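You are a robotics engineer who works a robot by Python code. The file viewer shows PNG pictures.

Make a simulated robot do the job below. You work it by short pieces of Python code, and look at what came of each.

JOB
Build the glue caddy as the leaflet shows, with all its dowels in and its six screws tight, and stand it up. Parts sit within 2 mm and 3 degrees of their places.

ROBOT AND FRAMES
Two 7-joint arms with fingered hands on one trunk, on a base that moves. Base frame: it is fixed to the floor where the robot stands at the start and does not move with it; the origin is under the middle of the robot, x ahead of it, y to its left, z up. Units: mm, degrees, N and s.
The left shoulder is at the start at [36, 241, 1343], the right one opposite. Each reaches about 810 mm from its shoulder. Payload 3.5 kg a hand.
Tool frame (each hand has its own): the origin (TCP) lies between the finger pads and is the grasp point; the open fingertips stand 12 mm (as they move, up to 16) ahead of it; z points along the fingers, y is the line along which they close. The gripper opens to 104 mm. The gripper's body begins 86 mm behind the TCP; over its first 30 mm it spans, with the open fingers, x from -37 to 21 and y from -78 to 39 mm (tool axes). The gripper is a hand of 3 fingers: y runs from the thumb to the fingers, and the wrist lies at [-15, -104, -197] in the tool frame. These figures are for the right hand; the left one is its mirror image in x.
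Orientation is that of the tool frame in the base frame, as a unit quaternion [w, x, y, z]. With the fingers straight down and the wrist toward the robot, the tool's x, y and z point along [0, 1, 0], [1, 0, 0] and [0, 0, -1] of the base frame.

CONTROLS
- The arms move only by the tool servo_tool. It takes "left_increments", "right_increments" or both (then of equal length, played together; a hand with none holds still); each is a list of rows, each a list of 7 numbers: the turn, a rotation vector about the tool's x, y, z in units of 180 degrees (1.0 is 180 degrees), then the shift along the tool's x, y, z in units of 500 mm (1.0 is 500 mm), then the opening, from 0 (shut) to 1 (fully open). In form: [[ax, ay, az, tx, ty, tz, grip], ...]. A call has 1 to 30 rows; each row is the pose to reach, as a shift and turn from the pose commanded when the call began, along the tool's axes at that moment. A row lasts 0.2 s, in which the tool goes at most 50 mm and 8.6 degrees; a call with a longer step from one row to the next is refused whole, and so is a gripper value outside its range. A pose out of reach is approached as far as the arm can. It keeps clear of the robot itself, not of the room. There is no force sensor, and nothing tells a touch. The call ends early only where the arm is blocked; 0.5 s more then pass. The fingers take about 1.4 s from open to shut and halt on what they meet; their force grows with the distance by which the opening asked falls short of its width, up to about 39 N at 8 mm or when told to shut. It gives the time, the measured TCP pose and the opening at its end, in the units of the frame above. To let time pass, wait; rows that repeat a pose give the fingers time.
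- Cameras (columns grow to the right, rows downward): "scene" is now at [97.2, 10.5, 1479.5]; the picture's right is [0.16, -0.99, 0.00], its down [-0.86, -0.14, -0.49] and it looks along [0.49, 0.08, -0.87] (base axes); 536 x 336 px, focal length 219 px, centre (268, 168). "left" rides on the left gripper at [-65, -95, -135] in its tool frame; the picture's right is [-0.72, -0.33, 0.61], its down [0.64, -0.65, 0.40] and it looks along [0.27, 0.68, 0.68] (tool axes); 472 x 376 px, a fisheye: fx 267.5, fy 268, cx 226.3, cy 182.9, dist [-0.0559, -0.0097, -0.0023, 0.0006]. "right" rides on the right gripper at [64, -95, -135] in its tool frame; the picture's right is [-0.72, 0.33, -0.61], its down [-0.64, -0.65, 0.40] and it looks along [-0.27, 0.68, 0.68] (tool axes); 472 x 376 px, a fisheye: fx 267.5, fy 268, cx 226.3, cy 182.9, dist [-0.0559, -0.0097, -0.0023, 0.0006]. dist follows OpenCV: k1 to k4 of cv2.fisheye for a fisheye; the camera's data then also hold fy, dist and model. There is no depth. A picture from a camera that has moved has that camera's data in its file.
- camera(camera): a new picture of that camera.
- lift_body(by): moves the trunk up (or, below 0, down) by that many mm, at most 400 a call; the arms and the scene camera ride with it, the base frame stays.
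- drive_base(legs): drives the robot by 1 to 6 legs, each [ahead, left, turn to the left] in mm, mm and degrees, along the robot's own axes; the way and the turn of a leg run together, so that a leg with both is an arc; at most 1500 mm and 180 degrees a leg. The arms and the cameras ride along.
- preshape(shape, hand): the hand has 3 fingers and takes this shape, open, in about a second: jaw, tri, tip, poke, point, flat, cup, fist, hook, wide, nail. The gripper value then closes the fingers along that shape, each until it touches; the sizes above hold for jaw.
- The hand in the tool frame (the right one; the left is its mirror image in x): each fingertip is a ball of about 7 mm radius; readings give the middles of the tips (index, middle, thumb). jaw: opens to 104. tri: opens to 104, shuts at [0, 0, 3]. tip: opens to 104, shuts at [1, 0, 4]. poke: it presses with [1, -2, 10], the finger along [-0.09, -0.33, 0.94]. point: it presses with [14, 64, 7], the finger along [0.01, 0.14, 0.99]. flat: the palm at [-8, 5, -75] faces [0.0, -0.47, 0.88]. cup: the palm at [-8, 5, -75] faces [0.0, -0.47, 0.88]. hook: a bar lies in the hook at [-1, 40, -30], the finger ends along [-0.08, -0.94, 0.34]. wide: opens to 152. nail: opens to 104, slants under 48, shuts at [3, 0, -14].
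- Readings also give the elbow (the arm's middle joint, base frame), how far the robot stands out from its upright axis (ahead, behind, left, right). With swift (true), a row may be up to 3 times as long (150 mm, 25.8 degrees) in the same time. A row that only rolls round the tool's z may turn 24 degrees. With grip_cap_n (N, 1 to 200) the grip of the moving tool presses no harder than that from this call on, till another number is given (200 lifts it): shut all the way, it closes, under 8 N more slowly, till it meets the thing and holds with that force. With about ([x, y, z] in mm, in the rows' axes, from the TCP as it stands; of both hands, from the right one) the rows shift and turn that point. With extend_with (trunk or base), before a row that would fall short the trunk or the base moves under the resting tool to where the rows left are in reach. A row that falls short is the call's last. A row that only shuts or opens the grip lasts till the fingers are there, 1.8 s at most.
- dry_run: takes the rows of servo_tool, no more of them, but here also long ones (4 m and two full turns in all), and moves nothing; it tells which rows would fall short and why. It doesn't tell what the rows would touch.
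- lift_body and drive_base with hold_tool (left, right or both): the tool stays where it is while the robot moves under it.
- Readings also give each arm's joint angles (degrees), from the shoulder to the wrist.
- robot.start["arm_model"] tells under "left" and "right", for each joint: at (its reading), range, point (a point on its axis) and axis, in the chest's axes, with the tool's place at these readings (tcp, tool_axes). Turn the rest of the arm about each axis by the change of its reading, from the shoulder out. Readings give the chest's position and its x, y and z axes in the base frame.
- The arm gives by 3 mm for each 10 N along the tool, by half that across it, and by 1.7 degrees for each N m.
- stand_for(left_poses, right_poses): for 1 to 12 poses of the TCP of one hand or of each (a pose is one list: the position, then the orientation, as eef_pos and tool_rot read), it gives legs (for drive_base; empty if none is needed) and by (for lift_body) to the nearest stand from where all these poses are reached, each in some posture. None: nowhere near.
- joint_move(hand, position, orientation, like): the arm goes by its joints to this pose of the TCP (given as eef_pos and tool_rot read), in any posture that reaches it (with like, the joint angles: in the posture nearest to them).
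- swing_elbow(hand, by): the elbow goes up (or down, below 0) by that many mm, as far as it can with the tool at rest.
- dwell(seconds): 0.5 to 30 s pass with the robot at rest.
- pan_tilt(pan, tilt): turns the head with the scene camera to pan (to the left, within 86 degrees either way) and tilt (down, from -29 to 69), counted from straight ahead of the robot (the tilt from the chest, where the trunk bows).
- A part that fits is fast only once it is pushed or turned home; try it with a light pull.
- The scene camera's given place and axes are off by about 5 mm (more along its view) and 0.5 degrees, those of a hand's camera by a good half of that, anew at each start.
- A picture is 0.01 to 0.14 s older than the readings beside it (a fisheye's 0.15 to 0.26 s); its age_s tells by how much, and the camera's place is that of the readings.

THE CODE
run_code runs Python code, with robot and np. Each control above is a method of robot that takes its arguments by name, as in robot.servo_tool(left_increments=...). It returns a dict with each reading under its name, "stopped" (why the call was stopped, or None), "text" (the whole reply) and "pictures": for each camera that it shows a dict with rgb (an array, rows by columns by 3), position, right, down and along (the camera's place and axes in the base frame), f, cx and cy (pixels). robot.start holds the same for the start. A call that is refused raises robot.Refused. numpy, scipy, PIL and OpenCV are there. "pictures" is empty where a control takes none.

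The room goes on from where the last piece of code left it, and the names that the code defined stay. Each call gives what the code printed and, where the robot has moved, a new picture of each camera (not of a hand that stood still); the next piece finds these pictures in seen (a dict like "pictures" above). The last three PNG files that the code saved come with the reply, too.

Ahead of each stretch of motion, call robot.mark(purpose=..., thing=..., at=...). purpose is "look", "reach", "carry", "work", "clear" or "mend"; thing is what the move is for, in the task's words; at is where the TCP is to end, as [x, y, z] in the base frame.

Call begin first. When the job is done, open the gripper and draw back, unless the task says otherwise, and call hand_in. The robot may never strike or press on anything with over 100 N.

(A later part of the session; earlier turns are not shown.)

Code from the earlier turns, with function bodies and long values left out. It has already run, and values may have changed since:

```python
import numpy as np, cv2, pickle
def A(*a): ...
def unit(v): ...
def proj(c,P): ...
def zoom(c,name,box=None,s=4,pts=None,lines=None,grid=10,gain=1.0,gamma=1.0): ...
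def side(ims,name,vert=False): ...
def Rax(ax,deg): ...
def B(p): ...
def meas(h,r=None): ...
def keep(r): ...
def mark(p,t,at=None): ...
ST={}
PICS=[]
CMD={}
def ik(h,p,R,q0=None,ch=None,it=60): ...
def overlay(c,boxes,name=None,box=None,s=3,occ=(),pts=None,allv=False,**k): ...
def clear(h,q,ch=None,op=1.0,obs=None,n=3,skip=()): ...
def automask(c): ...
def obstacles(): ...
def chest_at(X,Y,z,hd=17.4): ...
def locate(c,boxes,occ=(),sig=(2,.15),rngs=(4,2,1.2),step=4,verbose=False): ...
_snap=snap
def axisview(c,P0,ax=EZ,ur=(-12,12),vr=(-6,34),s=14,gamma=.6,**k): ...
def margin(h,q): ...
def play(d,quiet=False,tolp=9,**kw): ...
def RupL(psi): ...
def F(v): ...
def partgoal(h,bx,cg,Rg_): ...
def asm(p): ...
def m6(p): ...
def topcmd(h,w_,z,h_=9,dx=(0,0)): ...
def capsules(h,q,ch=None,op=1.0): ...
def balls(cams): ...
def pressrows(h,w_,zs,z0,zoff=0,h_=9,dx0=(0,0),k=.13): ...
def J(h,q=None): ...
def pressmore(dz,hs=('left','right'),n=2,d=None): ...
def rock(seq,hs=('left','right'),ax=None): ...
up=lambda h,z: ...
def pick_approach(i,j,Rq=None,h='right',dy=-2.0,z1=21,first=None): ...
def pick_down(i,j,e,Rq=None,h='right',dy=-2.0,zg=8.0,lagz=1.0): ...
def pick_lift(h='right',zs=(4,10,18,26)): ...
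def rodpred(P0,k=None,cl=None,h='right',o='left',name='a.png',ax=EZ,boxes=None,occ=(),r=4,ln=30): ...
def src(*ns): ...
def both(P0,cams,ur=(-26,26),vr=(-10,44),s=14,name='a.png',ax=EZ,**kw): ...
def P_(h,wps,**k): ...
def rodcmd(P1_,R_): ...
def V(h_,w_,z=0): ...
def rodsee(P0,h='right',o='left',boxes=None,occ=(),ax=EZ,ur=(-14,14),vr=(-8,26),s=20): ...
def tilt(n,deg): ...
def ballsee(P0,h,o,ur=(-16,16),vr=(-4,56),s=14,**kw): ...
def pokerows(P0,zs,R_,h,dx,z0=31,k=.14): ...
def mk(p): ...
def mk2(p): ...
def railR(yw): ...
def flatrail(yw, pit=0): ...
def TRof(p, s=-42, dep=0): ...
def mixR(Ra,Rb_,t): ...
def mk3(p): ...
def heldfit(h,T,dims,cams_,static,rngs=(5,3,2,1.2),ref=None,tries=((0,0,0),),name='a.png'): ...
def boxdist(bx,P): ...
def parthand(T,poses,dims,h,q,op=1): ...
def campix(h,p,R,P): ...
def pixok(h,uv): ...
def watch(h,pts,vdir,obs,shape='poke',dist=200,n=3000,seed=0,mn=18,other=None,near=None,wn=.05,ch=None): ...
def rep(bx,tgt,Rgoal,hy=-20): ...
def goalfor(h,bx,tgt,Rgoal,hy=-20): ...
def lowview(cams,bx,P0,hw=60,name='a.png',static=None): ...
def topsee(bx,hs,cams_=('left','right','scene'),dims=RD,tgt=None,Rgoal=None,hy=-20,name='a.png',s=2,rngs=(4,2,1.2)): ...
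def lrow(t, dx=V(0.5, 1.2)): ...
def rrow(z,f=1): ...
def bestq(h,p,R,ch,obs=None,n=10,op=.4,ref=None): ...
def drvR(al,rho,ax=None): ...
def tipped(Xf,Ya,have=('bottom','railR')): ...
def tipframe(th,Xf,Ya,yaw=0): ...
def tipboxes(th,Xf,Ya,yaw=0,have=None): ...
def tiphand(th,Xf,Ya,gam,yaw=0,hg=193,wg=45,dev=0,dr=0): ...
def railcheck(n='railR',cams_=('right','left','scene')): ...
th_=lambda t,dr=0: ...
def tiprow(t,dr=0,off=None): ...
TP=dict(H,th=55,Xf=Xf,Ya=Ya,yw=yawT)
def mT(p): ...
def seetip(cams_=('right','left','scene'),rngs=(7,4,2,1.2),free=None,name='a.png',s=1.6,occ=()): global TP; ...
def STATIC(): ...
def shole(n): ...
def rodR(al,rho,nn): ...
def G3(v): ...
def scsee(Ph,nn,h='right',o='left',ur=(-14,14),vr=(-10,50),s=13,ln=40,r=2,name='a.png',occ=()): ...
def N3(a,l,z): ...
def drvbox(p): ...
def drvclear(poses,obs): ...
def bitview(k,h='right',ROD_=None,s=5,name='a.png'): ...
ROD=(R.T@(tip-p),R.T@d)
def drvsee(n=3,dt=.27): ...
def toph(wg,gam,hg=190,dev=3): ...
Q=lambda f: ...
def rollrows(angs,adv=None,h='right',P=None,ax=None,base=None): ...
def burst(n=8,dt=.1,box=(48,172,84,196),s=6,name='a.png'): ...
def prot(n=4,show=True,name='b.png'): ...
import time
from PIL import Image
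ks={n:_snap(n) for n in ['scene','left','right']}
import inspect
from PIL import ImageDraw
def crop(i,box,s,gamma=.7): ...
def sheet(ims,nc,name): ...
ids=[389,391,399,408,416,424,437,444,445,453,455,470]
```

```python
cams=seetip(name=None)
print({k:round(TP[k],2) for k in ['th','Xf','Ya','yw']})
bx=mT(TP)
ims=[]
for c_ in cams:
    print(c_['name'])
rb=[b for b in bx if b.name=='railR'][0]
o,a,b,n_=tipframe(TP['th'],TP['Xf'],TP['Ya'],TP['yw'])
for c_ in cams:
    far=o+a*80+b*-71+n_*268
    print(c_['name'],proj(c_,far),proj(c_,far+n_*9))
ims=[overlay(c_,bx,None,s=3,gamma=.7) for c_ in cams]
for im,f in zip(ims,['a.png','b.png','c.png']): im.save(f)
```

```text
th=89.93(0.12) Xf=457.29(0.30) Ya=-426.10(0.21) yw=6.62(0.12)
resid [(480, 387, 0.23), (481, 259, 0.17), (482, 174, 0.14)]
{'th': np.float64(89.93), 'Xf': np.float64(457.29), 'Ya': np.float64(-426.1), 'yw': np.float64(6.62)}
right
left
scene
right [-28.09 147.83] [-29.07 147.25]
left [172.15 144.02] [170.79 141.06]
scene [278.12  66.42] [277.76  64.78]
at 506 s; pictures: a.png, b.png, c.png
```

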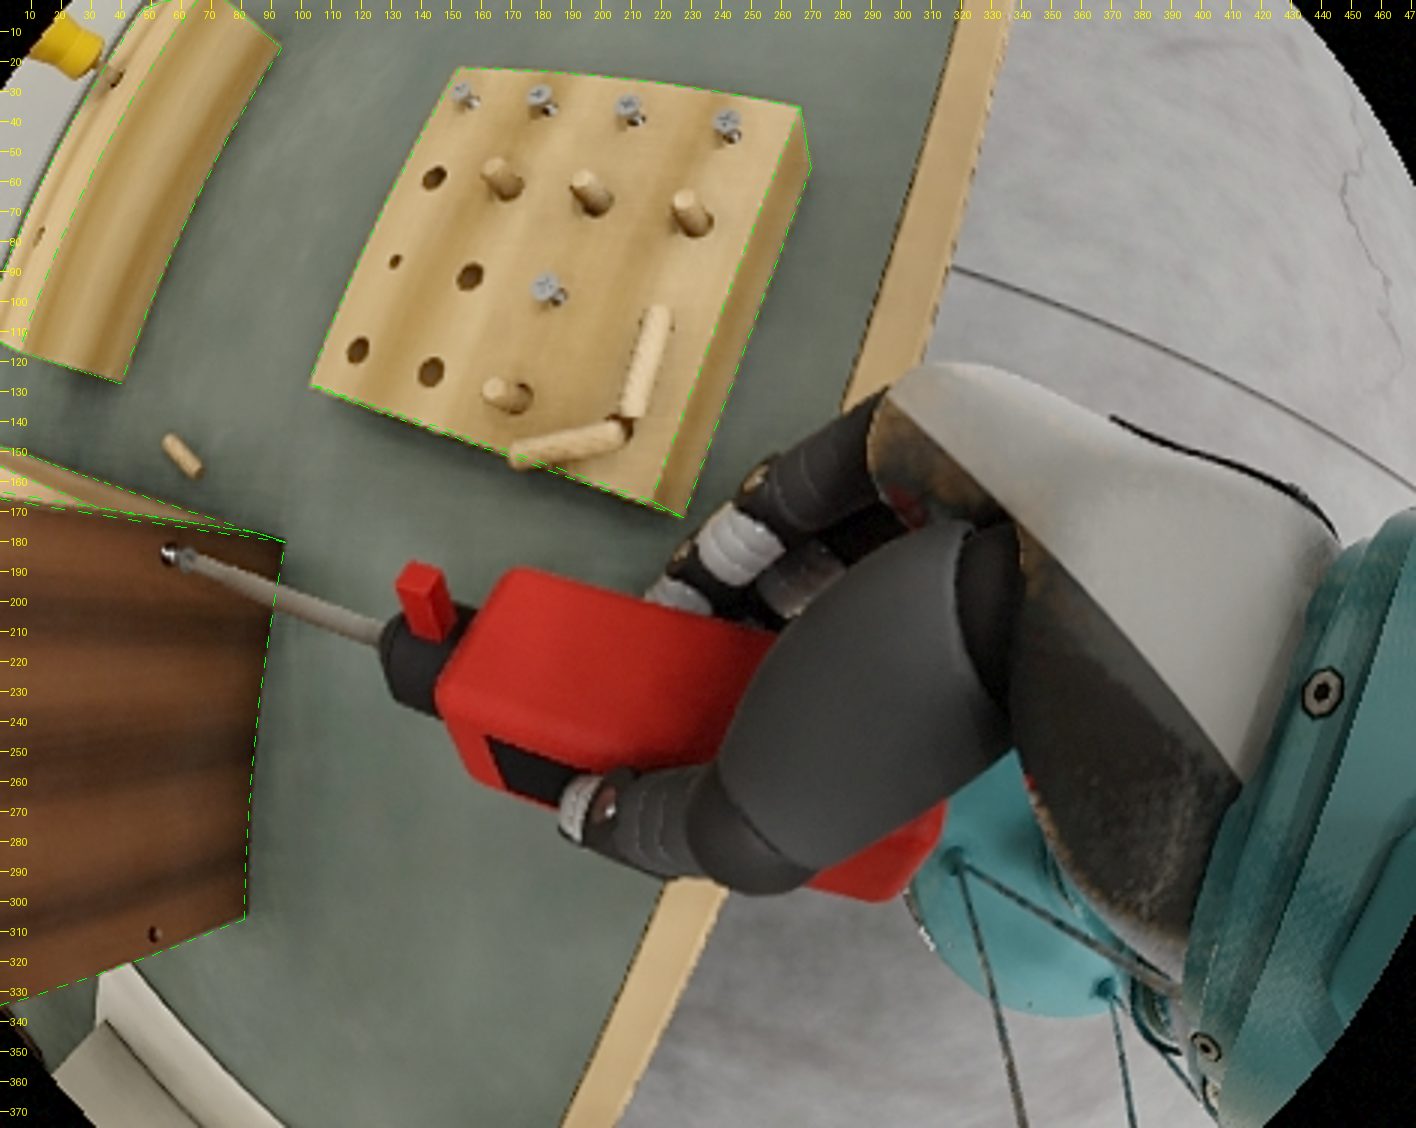

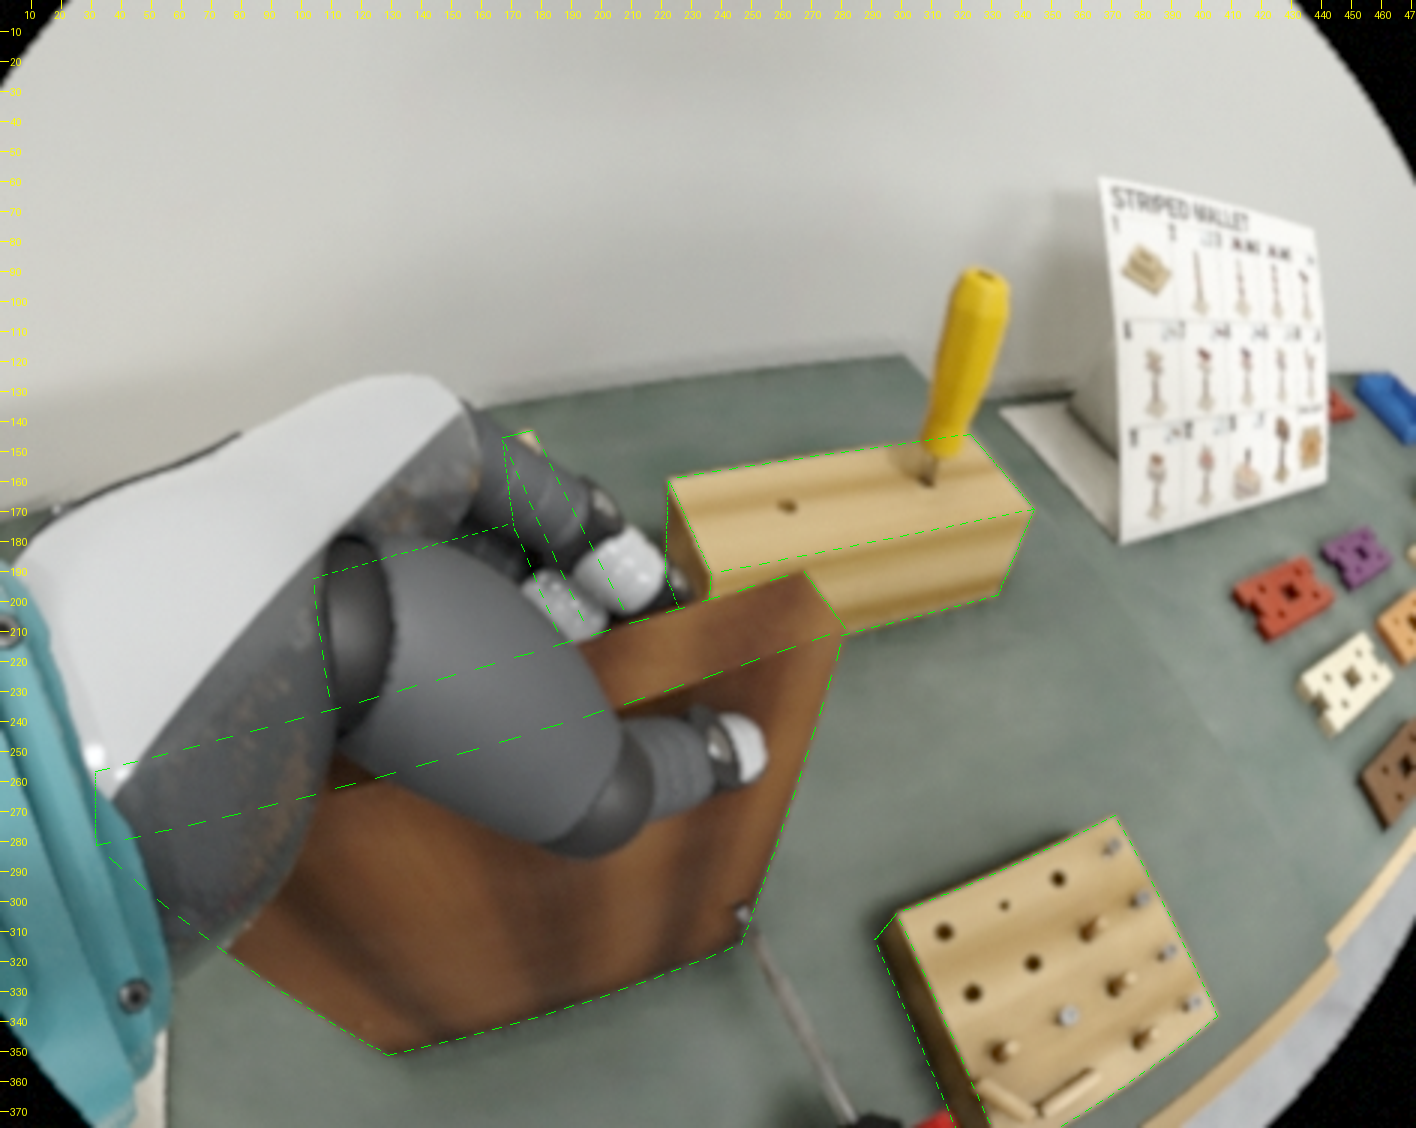

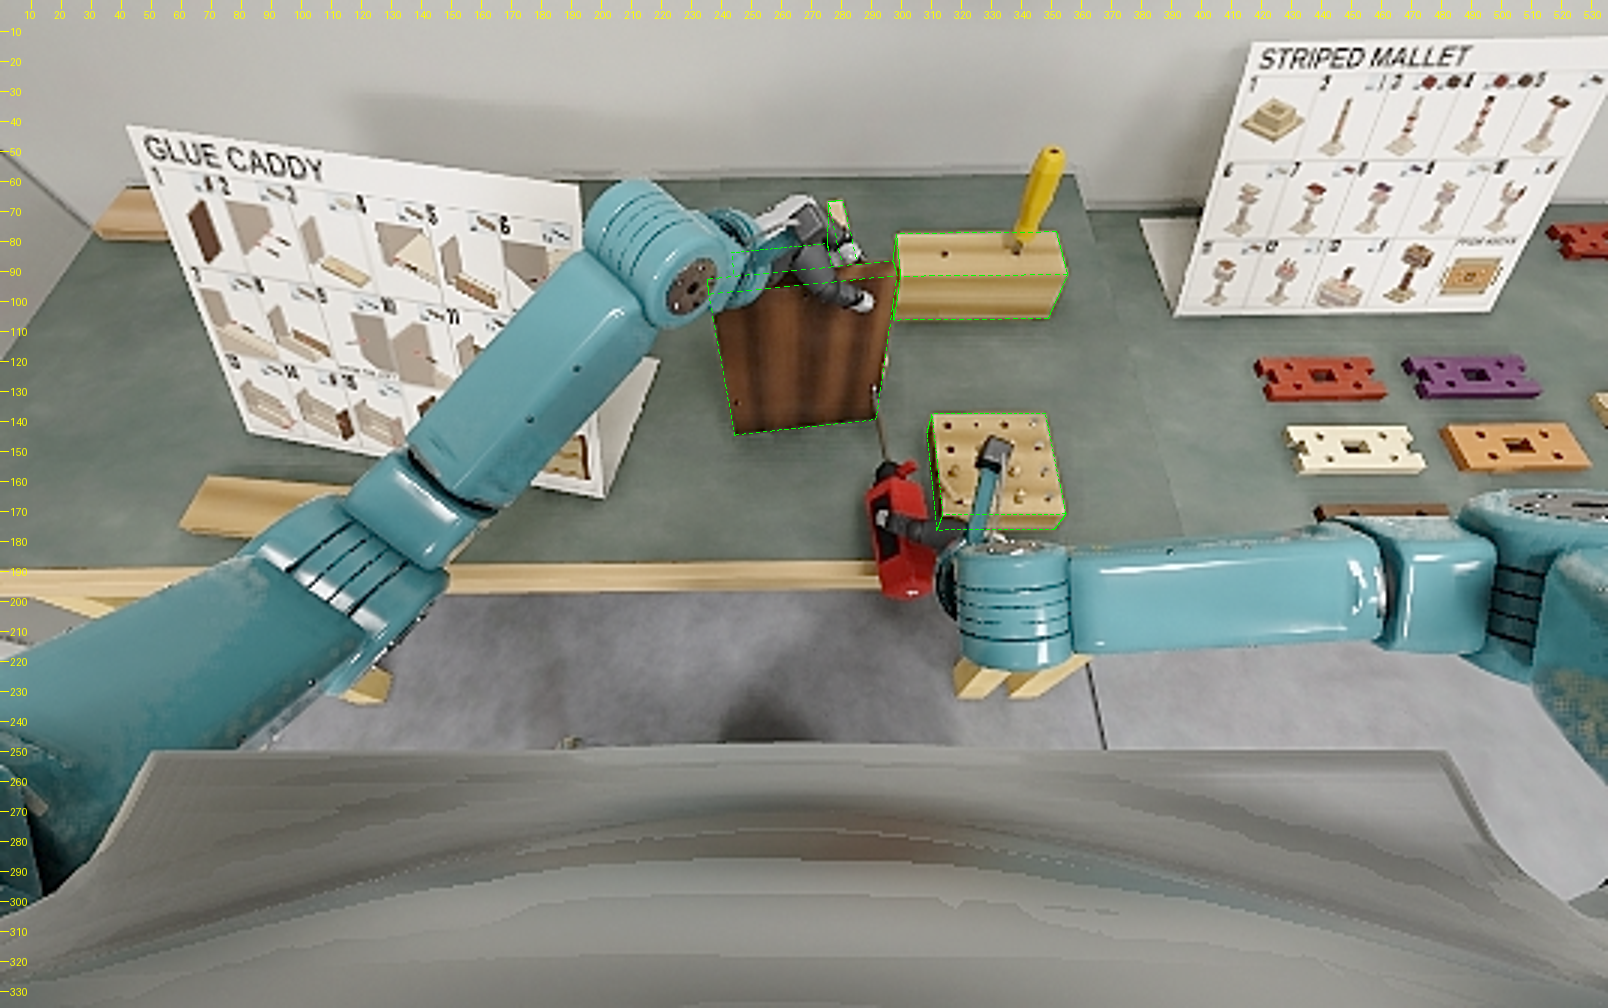

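```python
def railp(n_,pitch,dev=0,w=-71,hg=62,sg=-1):
    o,a,b,n=tipframe(90,TP['Xf'],TP['Ya'],TP['yw']); z=-a*np.cos(np.radians(pitch))+n*np.sin(np.radians(pitch)); y=sg*b
    R=np.stack([np.cross(y,z),y,z],1)@Rax((1,0,0),dev)
    return o+a*hg+b*w+n*n_-R[:,2]*3,R
tb=tipboxes(90,TP['Xf'],TP['Ya'],TP['yw'])
obsL=[o for o in obstacles() if o.name not in('red','table')]+[tb[0]]
obsR=[o for o in obstacles() if o.name not in('red','table','block')]+[tb[0]]
qR=A(ST['r']['right_joint angles']); qL=A(ST['r']['left_joint angles'])
pR,RR=CMD['right']
t0=time.time(); res=[]
for X in (-70,-20,30,80):
  for Y in (-420,-500,-580):
    for hd in (17,0,-17):
      for z in (1230,1275):
        ch=chest_at(X,Y,z,hd); q,ep,ea=ik('right',pR,RR,qR,ch); m=margin('right',q)
        if ep>1 or m<5: continue
        res.append((X,Y,hd,z,round(m),q))
print(len(res),time.time()-t0)
for r in res: print(r[:5],end=' ')
```

```text
39 0.27937889099121094
(-70, -420, 17, 1230, 12) (-70, -420, 17, 1275, 17) (-70, -500, 17, 1230, 16) (-70, -500, 17, 1275, 18) (-70, -500, 0, 1230, 6) (-70, -500, 0, 1275, 7) (-70, -580, 17, 1230, 14) (-70, -580, 17, 1275, 18) (-70, -580, 0, 1230, 7) (-70, -580, 0, 1275, 8) (-20, -420, 17, 1230, 6) (-20, -420, 17, 1275, 15) (-20, -420, 0, 1230, 8) (-20, -420, 0, 1275, 8) (-20, -500, 17, 1230, 9) (-20, -500, 17, 1275, 18) (-20, -500, 0, 1230, 10) (-20, -500, 0, 1275, 10) (-20, -580, 17, 1230, 7) (-20, -580, 17, 1275, 16) (-20, -580, 0, 1230, 11) (-20, -580, 0, 1275, 11) (30, -420, 17, 1275, 10) (30, -420, 0, 1230, 9) (30, -420, 0, 1275, 12) (30, -500, 17, 1275, 12) (30, -500, 0, 1230, 11) (30, -500, 0, 1275, 14) (30, -580, 17, 1275, 10) (30, -580, 0, 1230, 9) (30, -580, 0, 1275, 14) (80, -420, 17, 1275, 8) (80, -420, 0, 1275, 12) (80, -500, 17, 1275, 6) (80, -500, 0, 1275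, 15) (80, -500, -17, 1275, 5) (80, -580, 0, 1275, 12) (80, -580, -17, 1230, 6) (80, -580, -17, 1275, 7)
at 506 s; pictures: none, as the robot has not moved
```

```python
t0=time.time(); out=[]
for X,Y,hd,z,mR,qr in res:
    if mR<8: continue
    ch=chest_at(X,Y,z,hd); best=None
    for n_ in (110,150,190):
        for pitch in (0,20,35):
            for dev in (-12,0,12):
                p,R=railp(n_,pitch,dev); q,ep,ea=ik('left',p,R,qL,ch); m=margin('left',q)
                if ep>1 or ea>1 or m<5: continue
                cl_=clear('left',q,ch,.3,obsL,n=3)[0]
                sc=min(m,cl_[0])
                if best is None or sc>best[0]: best=(round(sc),X,Y,hd,z,mR,n_,pitch,dev,round(m),cl_,q.round())
    if best: out.append(best)
print(time.time()-t0)
for b_ in sorted(out,key=lambda x:-x[0])[:16]: print(b_)
```

```text
11.61909818649292
(25, -20, -580, 0, 1230, 11, 190, 0, -12, 25, (28, 'fing', 'rack'), array([ 66.,  29., -42.,  27., 101., -72., -89.]))
(25, -20, -580, 0, 1275, 11, 150, 0, -12, 36, (25, 'fing', 'rack'), array([ 55.,  32., -44.,  38., 104., -66., -87.]))
(24, 30, -580, 17, 1275, 10, 190, 20, -12, 36, (24, 'fore', 'side'), array([  59.,   16.,  -55.,   38.,  102.,  -51., -101.]))
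(19, 30, -500, 17, 1275, 12, 190, 20, -12, 30, (19, 'fore', 'leaf'), array([ 61.,   7., -59.,  34., 101., -45., -96.]))
(17, 30, -580, 0, 1275, 14, 190, 0, 0, 48, (17, 'fing', 'rack'), array([ 56.,  35., -50.,  50.,  92., -65., -71.]))
(16, -20, -500, 0, 1230, 10, 190, 0, 0, 25, (16, 'fing', 'rack'), array([ 72.,  19., -50.,  27.,  88., -68., -73.]))
(16, 30, -420, 0, 1275, 12, 190, 0, 0, 29, (16, 'fing', 'rack'), array([ 65.,  12., -55.,  31.,  86., -58., -65.]))
(16, 30, -500, 0, 1275, 14, 190, 0, 0, 44, (16, 'fing', 'rack'), array([ 59.,  25., -53.,  46.,  88., -61., -65.]))
(14, -70, -580, 0, 1275, 8, 190, 20, 0, 15, (14, 'fing', 'rack'), array([  66.,   21.,  -47.,   17.,   93.,  -51., -101.]))
(14, -20, -420, 0, 1275, 8, 150, 0, -12, 18, (14, 'fore', 'leaf'), array([ 64.,  10., -49.,  20.,  99., -57., -84.]))
(14, -20, -500, 0, 1275, 10, 150, 0, -12, 35, (14, 'fore', 'leaf'), array([ 58.,  24., -47.,  37., 101., -60., -81.]))
(14, 30, -580, 0, 1230, 9, 190, 20, 0, 58, (14, 'fing', 'rack'), array([ 52.,  52., -57.,  86.,  78., -44., -51.]))
(14, 80, -420, 17, 1275, 8, 150, 0, 0, 21, (14, 'fing', 'rack'), array([ 64.,  -2., -67.,  40.,  83., -56., -56.]))
(13, -20, -420, 0, 1230, 8, 150, 0, 0, 40, (13, 'fore', 'leaf'), array([ 68.,  17., -55.,  44.,  83., -62., -55.]))
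(10, 30, -420, 17, 1275, 10, 190, 35, -12, 27, (10, 'fore', 'leaf'), array([ 63.,   4., -82.,  43., 107., -19., -93.]))
(10, 80, -580, 0, 1275, 12, 190, 20, 0, 53, (10, 'fore', 'leaf'), array([ 46.,  55., -63.,  91.,  72., -35., -45.]))
at 506 s; pictures: none, as the robot has not moved
```

```python
ids=[i for i,c in enumerate(PICS) if c['name']=='right' and 391<=i<=479]
print(ids, [round(PICS[i]['age_s'],2) for i in ids])
sheet([crop(i,(46,172,106,206),4,.6) for i in ids],7,'a.png')
```

```text
[391, 392, 393, 394, 396, 399, 400, 401, 402, 404, 408, 409, 410, 411, 413, 416, 417, 418, 419, 421, 424, 425, 426, 428, 431, 432, 433, 434, 435, 436, 437, 440, 441, 442, 444, 445, 448, 449, 450, 452, 453, 454, 455, 456, 457, 458, 459, 460, 461, 462, 463, 466, 467, 468, 469, 470, 471, 472, 473, 474, 479] [0.21, 0.21, 0.21, 0.21, 0.21, 0.23, 0.23, 0.23, 0.23, 0.23, 0.21, 0.22, 0.2, 0.19, 0.22, 0.2, 0.22, 0.2, 0.2, 0.2, 0.22, 0.2, 0.21, 0.22, 0.21, 0.21, 0.21, 0.21, 0.21, 0.21, 0.2, 0.2, 0.2, 0.2, 0.22, 0.22, 0.22, 0.22, 0.22, 0.22, 0.21, 0.21, 0.21, 0.22, 0.19, 0.21, 0.2, 0.22, 0.22, 0.22, 0.22, 0.22, 0.22, 0.22, 0.22, 0.22, 0.22, 0.22, 0.22, 0.22, 0.22]
at 506 s; pictures: a.png
```

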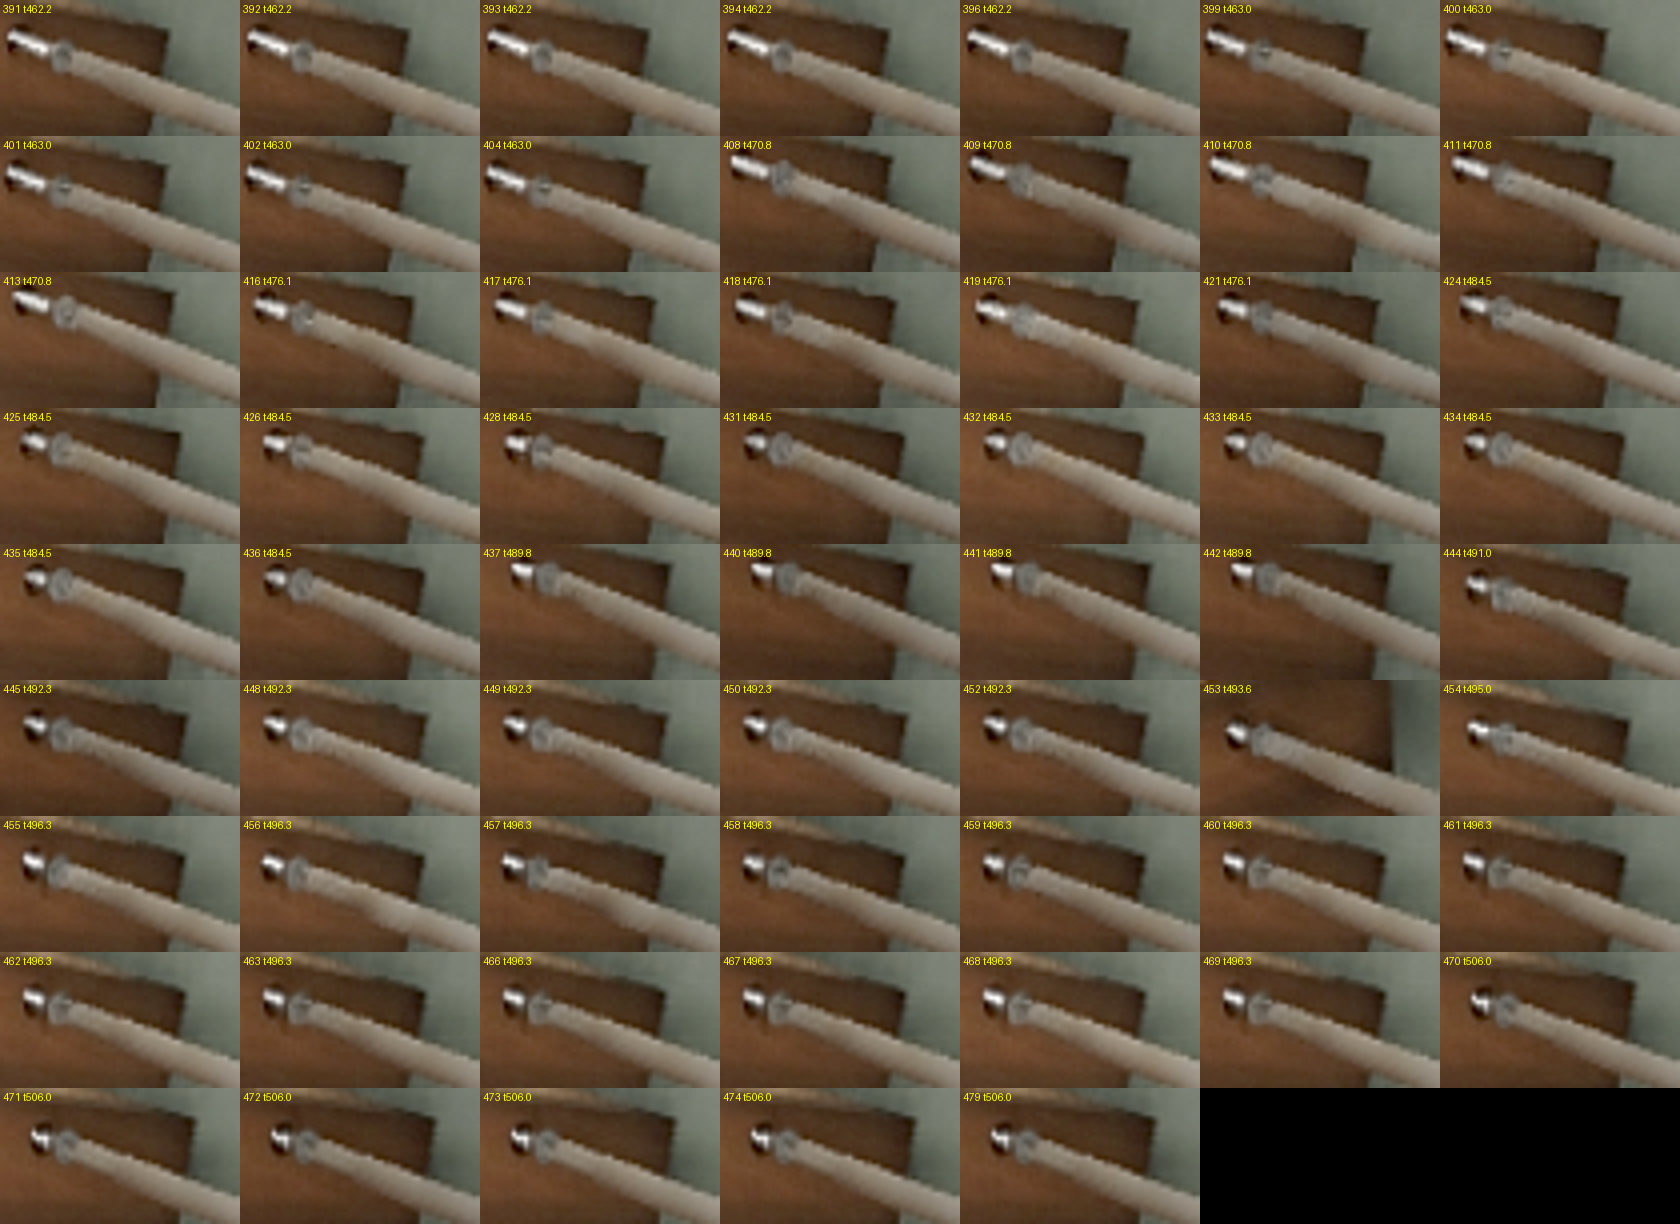

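```python
h='right'
Ph,nn=shole('sR'); print(B(Ph),ROD)
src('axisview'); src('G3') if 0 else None
k,cl,tip,d=scsee(Ph,nn,ur=(-12,12),vr=(-6,30),s=24,ln=87)
print('enc lag',G3(meas(h)[0]-CMD[h][0]),'left lag',G3(meas('left')[0]-CMD['left'][0]), ST['r']['right_fingertips'])
bitview(k,name='b.png')
```

```text
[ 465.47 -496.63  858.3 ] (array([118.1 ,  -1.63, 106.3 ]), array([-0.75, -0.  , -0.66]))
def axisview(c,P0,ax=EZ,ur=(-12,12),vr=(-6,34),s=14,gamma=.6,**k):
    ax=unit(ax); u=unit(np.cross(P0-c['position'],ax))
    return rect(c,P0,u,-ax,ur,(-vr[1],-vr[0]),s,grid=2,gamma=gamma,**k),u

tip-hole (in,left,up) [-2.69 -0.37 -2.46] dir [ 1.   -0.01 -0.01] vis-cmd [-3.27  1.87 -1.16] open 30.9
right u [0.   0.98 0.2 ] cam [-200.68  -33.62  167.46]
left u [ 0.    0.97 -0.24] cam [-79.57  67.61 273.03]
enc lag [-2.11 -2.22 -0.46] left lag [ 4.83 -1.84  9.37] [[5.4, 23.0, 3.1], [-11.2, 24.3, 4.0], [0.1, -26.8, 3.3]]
at 506 s; pictures: a.png, b.png
```

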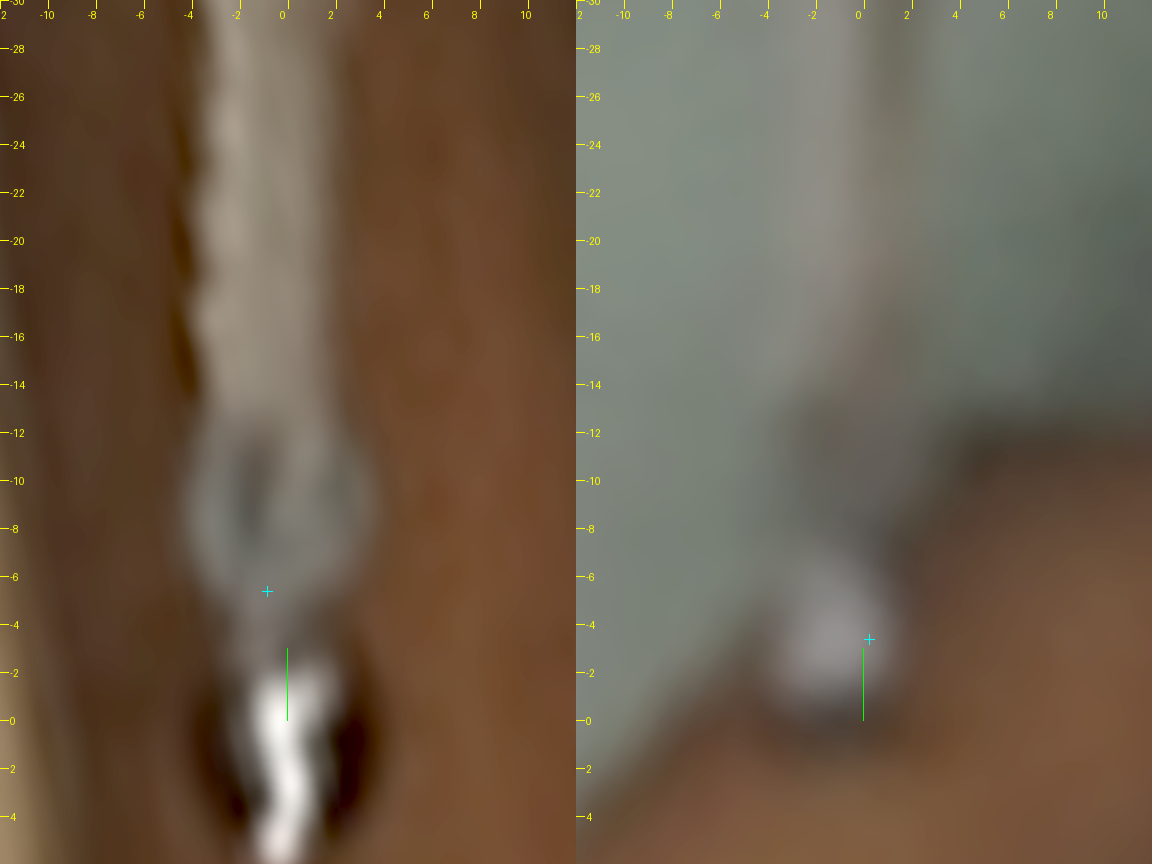

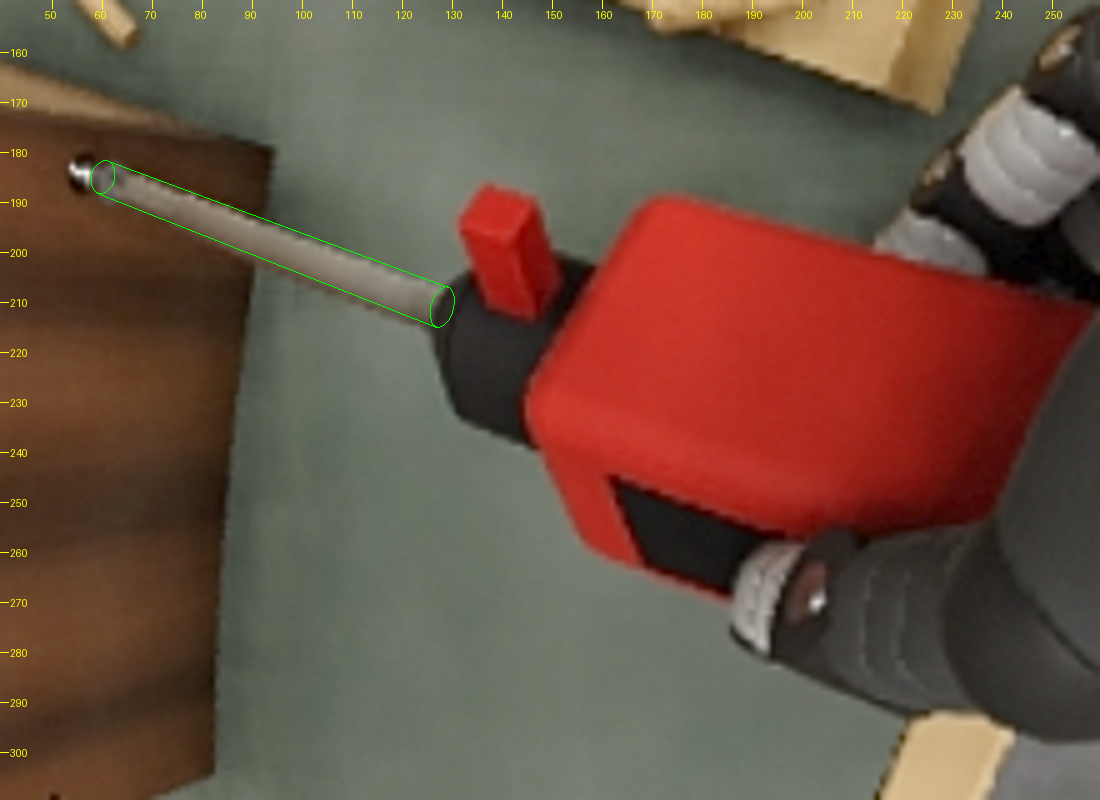

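```python
from scipy.ndimage import map_coordinates
def axsample(k,P0,ax,us,vs):
    u=unit(np.cross(P0-k['position'],ax)); U,Vv=np.meshgrid(us,vs); P=P0+U[...,None]*u+Vv[...,None]*ax
    px=A([proj(k,p_) for p_ in P.reshape(-1,3)]) if proj(k,P.reshape(-1,3)).ndim==1 else proj(k,P.reshape(-1,3))
    return np.stack([map_coordinates(k['rgb'][...,i].astype(float),[px[:,1],px[:,0]],order=1).reshape(U.shape) for i in range(3)],-1)
def strip(k,s=12,vr=(-8,22),ur=(-8,8),txt=''):
    im,u=axisview(k,Ph,-nn,ur=ur,vr=vr,s=s); ImageDraw.Draw(im).text((20,im.height-14),txt,fill=(255,255,255)); return im
LOG=[]
def obs_(h='right',loc=True):
    c=_snap(h); automask(c); k=locate(c,STATIC(),sig=(2.5,.3),rngs=(7,4,2,1.2)) if loc else c
    lag=G3(meas(h)[0]-CMD[h][0]); LOG.append((ST['r']['t'],lag,k))
    print(round(ST['r']['t'],1),'lag',lag,'cmd in',round(float((CMD[h][0]-Ph)@nn),1),'left lag',G3(meas('left')[0]-CMD['left'][0]),'open',ST['r'][h+'_opening'],ST['r'][h+'_fingertips'])
    return k
def wait(s):
    r=robot.dwell(seconds=s); keep(r); return r
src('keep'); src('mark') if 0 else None
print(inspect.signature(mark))
```

```text
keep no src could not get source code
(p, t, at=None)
at 506 s; pictures: none, as the robot has not moved
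```

```python
pR,RR=CMD['right']; pL,RL=CMD['left']
mark('work','screw',pR+nn*5)
ks=[obs_()]
play({'right':[(pR+nn*a_,RR,0) for a_ in (2.5,5)],'left':[(pL-nn*a_*.2,RL,0) for a_ in (2.5,5)]},quiet=True)
ks.append(obs_())
for i in range(4):
    wait(1); ks.append(obs_())
side([strip(k_,txt='%.1f'%k_['t']) for k_ in ks],'a.png')
sheet([crop(k_,(46,172,106,206),5,.6) for k_ in ks],3,'b.png')
```

```text
506.0 lag [-2.11 -2.22 -0.46] cmd in -158.3 left lag [ 4.83 -1.84  9.37] open 30.9 [[5.4, 23.0, 3.1], [-11.2, 24.3, 4.0], [0.1, -26.8, 3.3]]
LAG left [ 5.68 -1.16  9.47] t: 506.7
506.7 lag [-7.72 -1.62 -1.86] cmd in -153.3 left lag [ 5.51 -1.81  9.47] open 30.9 [[5.4, 23.0, 3.1], [-11.2, 24.3, 4.0], [-1.5, -27.2, 3.8]]
507.7 lag [-7.5  -1.61 -1.76] cmd in -153.3 left lag [ 5.6  -1.85  9.47] open 30.9 [[5.4, 23.0, 3.1], [-11.2, 24.3, 4.0], [-1.5, -27.2, 3.8]]
508.7 lag [-7.65 -1.22 -1.56] cmd in -153.3 left lag [ 5.6  -1.85  9.47] open 30.9 [[5.4, 23.0, 3.1], [-11.2, 24.3, 4.0], [-0.8, -27.5, 3.0]]
509.7 lag [-7.37 -1.34 -1.56] cmd in -153.3 left lag [ 5.69 -1.89  9.47] open 30.9 [[5.4, 23.0, 3.1], [-11.2, 24.3, 4.0], [-0.8, -27.5, 3.0]]
510.8 lag [-6.83 -1.58 -1.46] cmd in -153.3 left lag [ 5.79 -1.93  9.47] open 31.0 [[5.4, 23.0, 3.1], [-12.1, 24.2, 3.4], [-0.8, -27.5, 3.0]]
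at 511 s; pictures: scene, a.png, b.png
```

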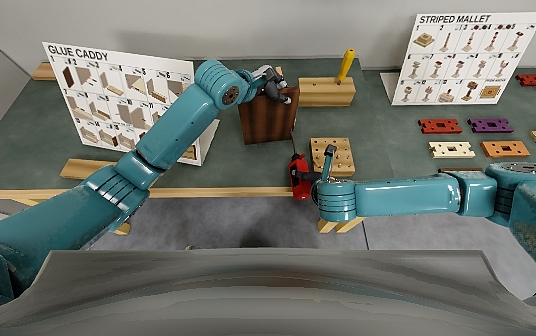

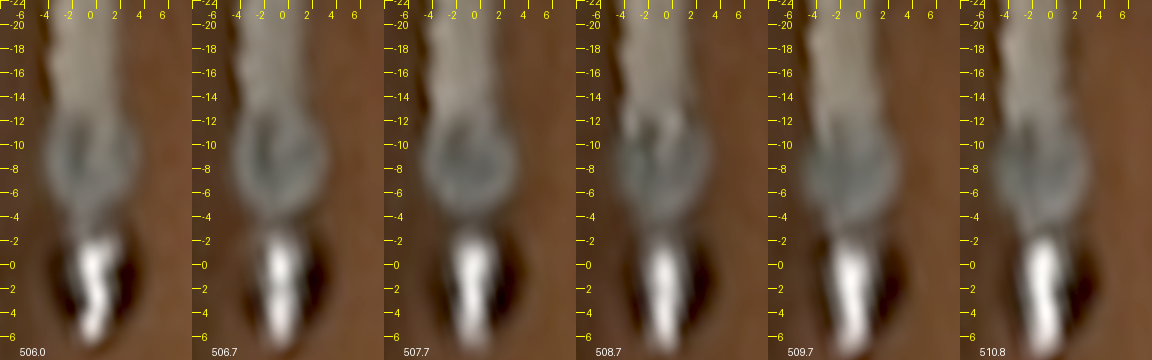

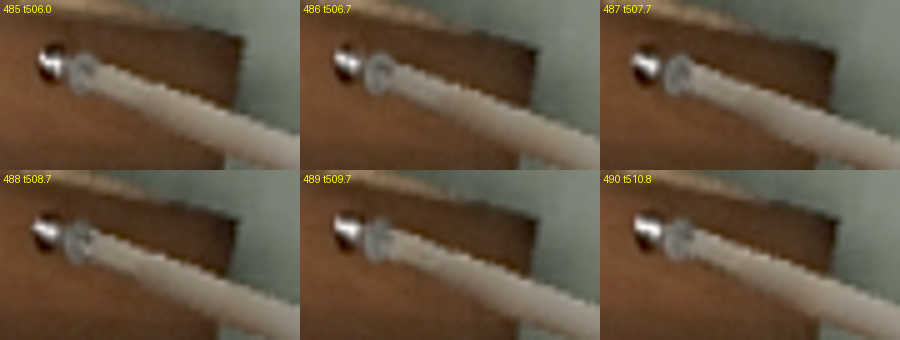

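```python
raw=[]; t0=time.time()
for i in range(24):
    r=robot.camera(camera='right'); raw.append((r.get('t'),time.time()-t0,r['pictures']['right']))
print(r.keys(), r['text'][:300])
print([(x[0],round(x[1],2),round(x[2]['age_s'],3)) for x in raw])
def crop2(c,box,s,gamma=.6,txt=''):
    a=(255*(c['rgb']/255.)**gamma).astype(np.uint8); im=Image.fromarray(a).crop(box); im=im.resize((im.width*s,im.height*s),Image.BICUBIC)
    ImageDraw.Draw(im).text((3,3),txt,fill=(255,255,0)); return im
sheet([crop2(x[2],(46,172,106,206),5,.6,str(i)) for i,x in enumerate(raw)],4,'a.png')
```

```text
dict_keys(['stopped', 'text', 'taken', 'pictures']) taken
[(None, 0.87, 0.193), (None, 1.38, 0.193), (None, 1.84, 0.193), (None, 2.32, 0.193), (None, 3.04, 0.193), (None, 3.55, 0.193), (None, 4.02, 0.193), (None, 4.54, 0.193), (None, 5.05, 0.193), (None, 5.55, 0.193), (None, 6.01, 0.193), (None, 6.47, 0.193), (None, 6.94, 0.193), (None, 7.48, 0.193), (None, 7.94, 0.193), (None, 8.41, 0.193), (None, 8.87, 0.193), (None, 9.4, 0.193), (None, 9.92, 0.193), (None, 10.43, 0.193), (None, 10.89, 0.193), (None, 11.36, 0.193), (None, 11.81, 0.193), (None, 12.27, 0.193)]
at 511 s; pictures: a.png
```

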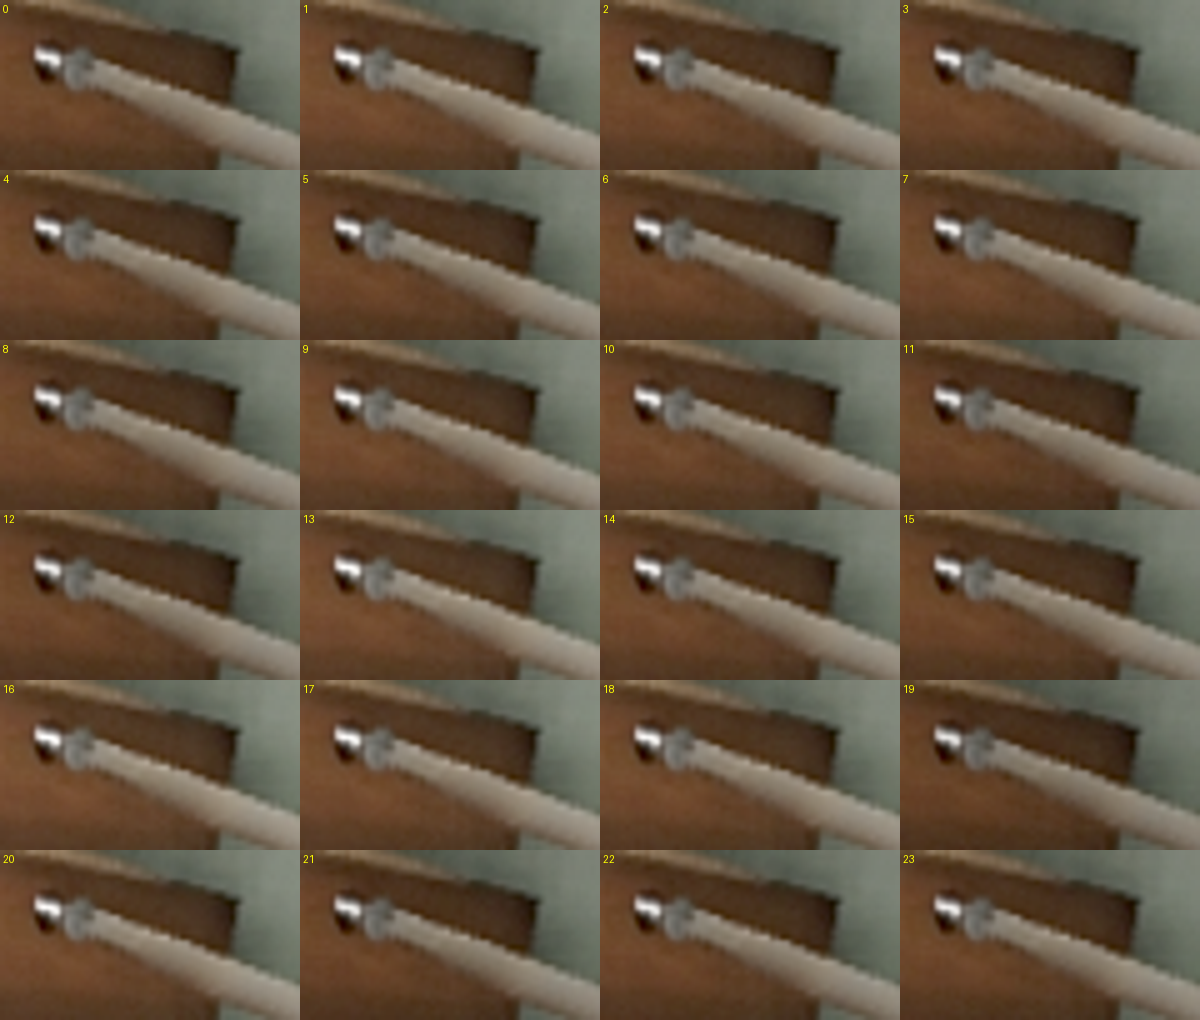

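```python
ks=[]
for i in range(14):
    wait(.5); ks.append(obs_())
a_=side([strip(k_,s=14,vr=(-8,45),txt='%.1f'%k_['t']) for k_ in ks[:7]],'a.png')
side([strip(k_,s=14,vr=(-8,45),txt='%.1f'%k_['t']) for k_ in ks[7:]],'c.png')
sheet([crop(k_,(46,172,106,206),5,.6) for k_ in ks],4,'b.png')
```

```text
511.3 lag [-6.8  -1.27 -1.26] cmd in -153.3 left lag [ 5.83 -1.84  9.47] open 31.0 [[5.4, 23.0, 3.1], [-12.1, 24.2, 3.4], [-0.8, -27.5, 3.0]]
511.8 lag [-6.7  -1.31 -1.26] cmd in -153.3 left lag [ 5.83 -1.84  9.47] open 31.0 [[5.4, 23.0, 3.1], [-12.1, 24.2, 3.4], [-0.8, -27.5, 3.0]]
512.3 lag [-6.61 -1.35 -1.26] cmd in -153.3 left lag [ 5.92 -1.88  9.47] open 31.0 [[5.4, 23.0, 3.1], [-12.1, 24.2, 3.4], [-0.8, -27.5, 3.0]]
513.0 lag [-6.57 -1.26 -1.26] cmd in -153.3 left lag [ 5.92 -1.88  9.47] open 31.1 [[5.4, 23.0, 3.1], [-12.1, 24.2, 3.4], [-0.8, -27.5, 3.0]]
513.7 lag [-6.48 -1.3  -1.26] cmd in -153.3 left lag [ 5.69 -1.89  9.47] open 31.1 [[5.4, 23.0, 3.1], [-12.1, 24.2, 3.4], [-0.8, -27.5, 3.0]]
514.2 lag [-6.43 -1.43 -1.36] cmd in -153.3 left lag [ 5.69 -1.89  9.47] open 31.1 [[5.4, 23.0, 3.1], [-12.1, 24.2, 3.4], [-0.8, -27.5, 3.0]]
514.7 lag [-6.39 -1.34 -1.26] cmd in -153.3 left lag [ 5.73 -1.8   9.37] open 31.1 [[5.4, 23.0, 3.1], [-12.1, 24.2, 3.4], [-0.8, -27.5, 3.0]]
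515.3 lag [-6.26 -1.29 -1.26] cmd in -153.3 left lag [ 5.73 -1.8   9.37] open 31.1 [[5.4, 23.0, 3.1], [-12.1, 24.2, 3.4], [-0.8, -27.5, 3.0]]
515.9 lag [-6.17 -1.33 -1.26] cmd in -153.3 left lag [ 5.73 -1.8   9.37] open 31.1 [[5.4, 23.0, 3.1], [-12.1, 24.2, 3.4], [-0.8, -27.5, 3.0]]
516.4 lag [-6.17 -1.33 -1.26] cmd in -153.3 left lag [ 5.69 -1.89  9.37] open 31.1 [[5.4, 23.0, 3.1], [-12.1, 24.2, 3.4], [-0.8, -27.5, 3.0]]
516.9 lag [-7.6  -0.36 -0.76] cmd in -153.3 left lag [ 5.69 -1.89  9.37] open 31.1 [[5.4, 23.0, 3.1], [-12.1, 24.2, 3.4], [-0.8, -27.5, 3.0]]
517.5 lag [-7.51 -0.4  -0.76] cmd in -153.3 left lag [ 5.73 -1.8   9.37] open 31.1 [[5.4, 23.0, 3.1], [-12.1, 24.2, 3.4], [-0.8, -27.5, 3.0]]
518.1 lag [-7.41 -0.44 -0.76] cmd in -153.3 left lag [ 5.73 -1.8   9.37] open 31.1 [[5.4, 23.0, 3.1], [-12.1, 24.2, 3.4], [-0.8, -27.5, 3.0]]
518.6 lag [-7.41 -0.44 -0.76] cmd in -153.3 left lag [ 5.73 -1.8   9.37] open 31.1 [[5.4, 23.0, 3.1], [-12.1, 24.2, 3.4], [-0.8, -27.5, 3.0]]
at 519 s; pictures: scene, a.png, c.png, b.png
```

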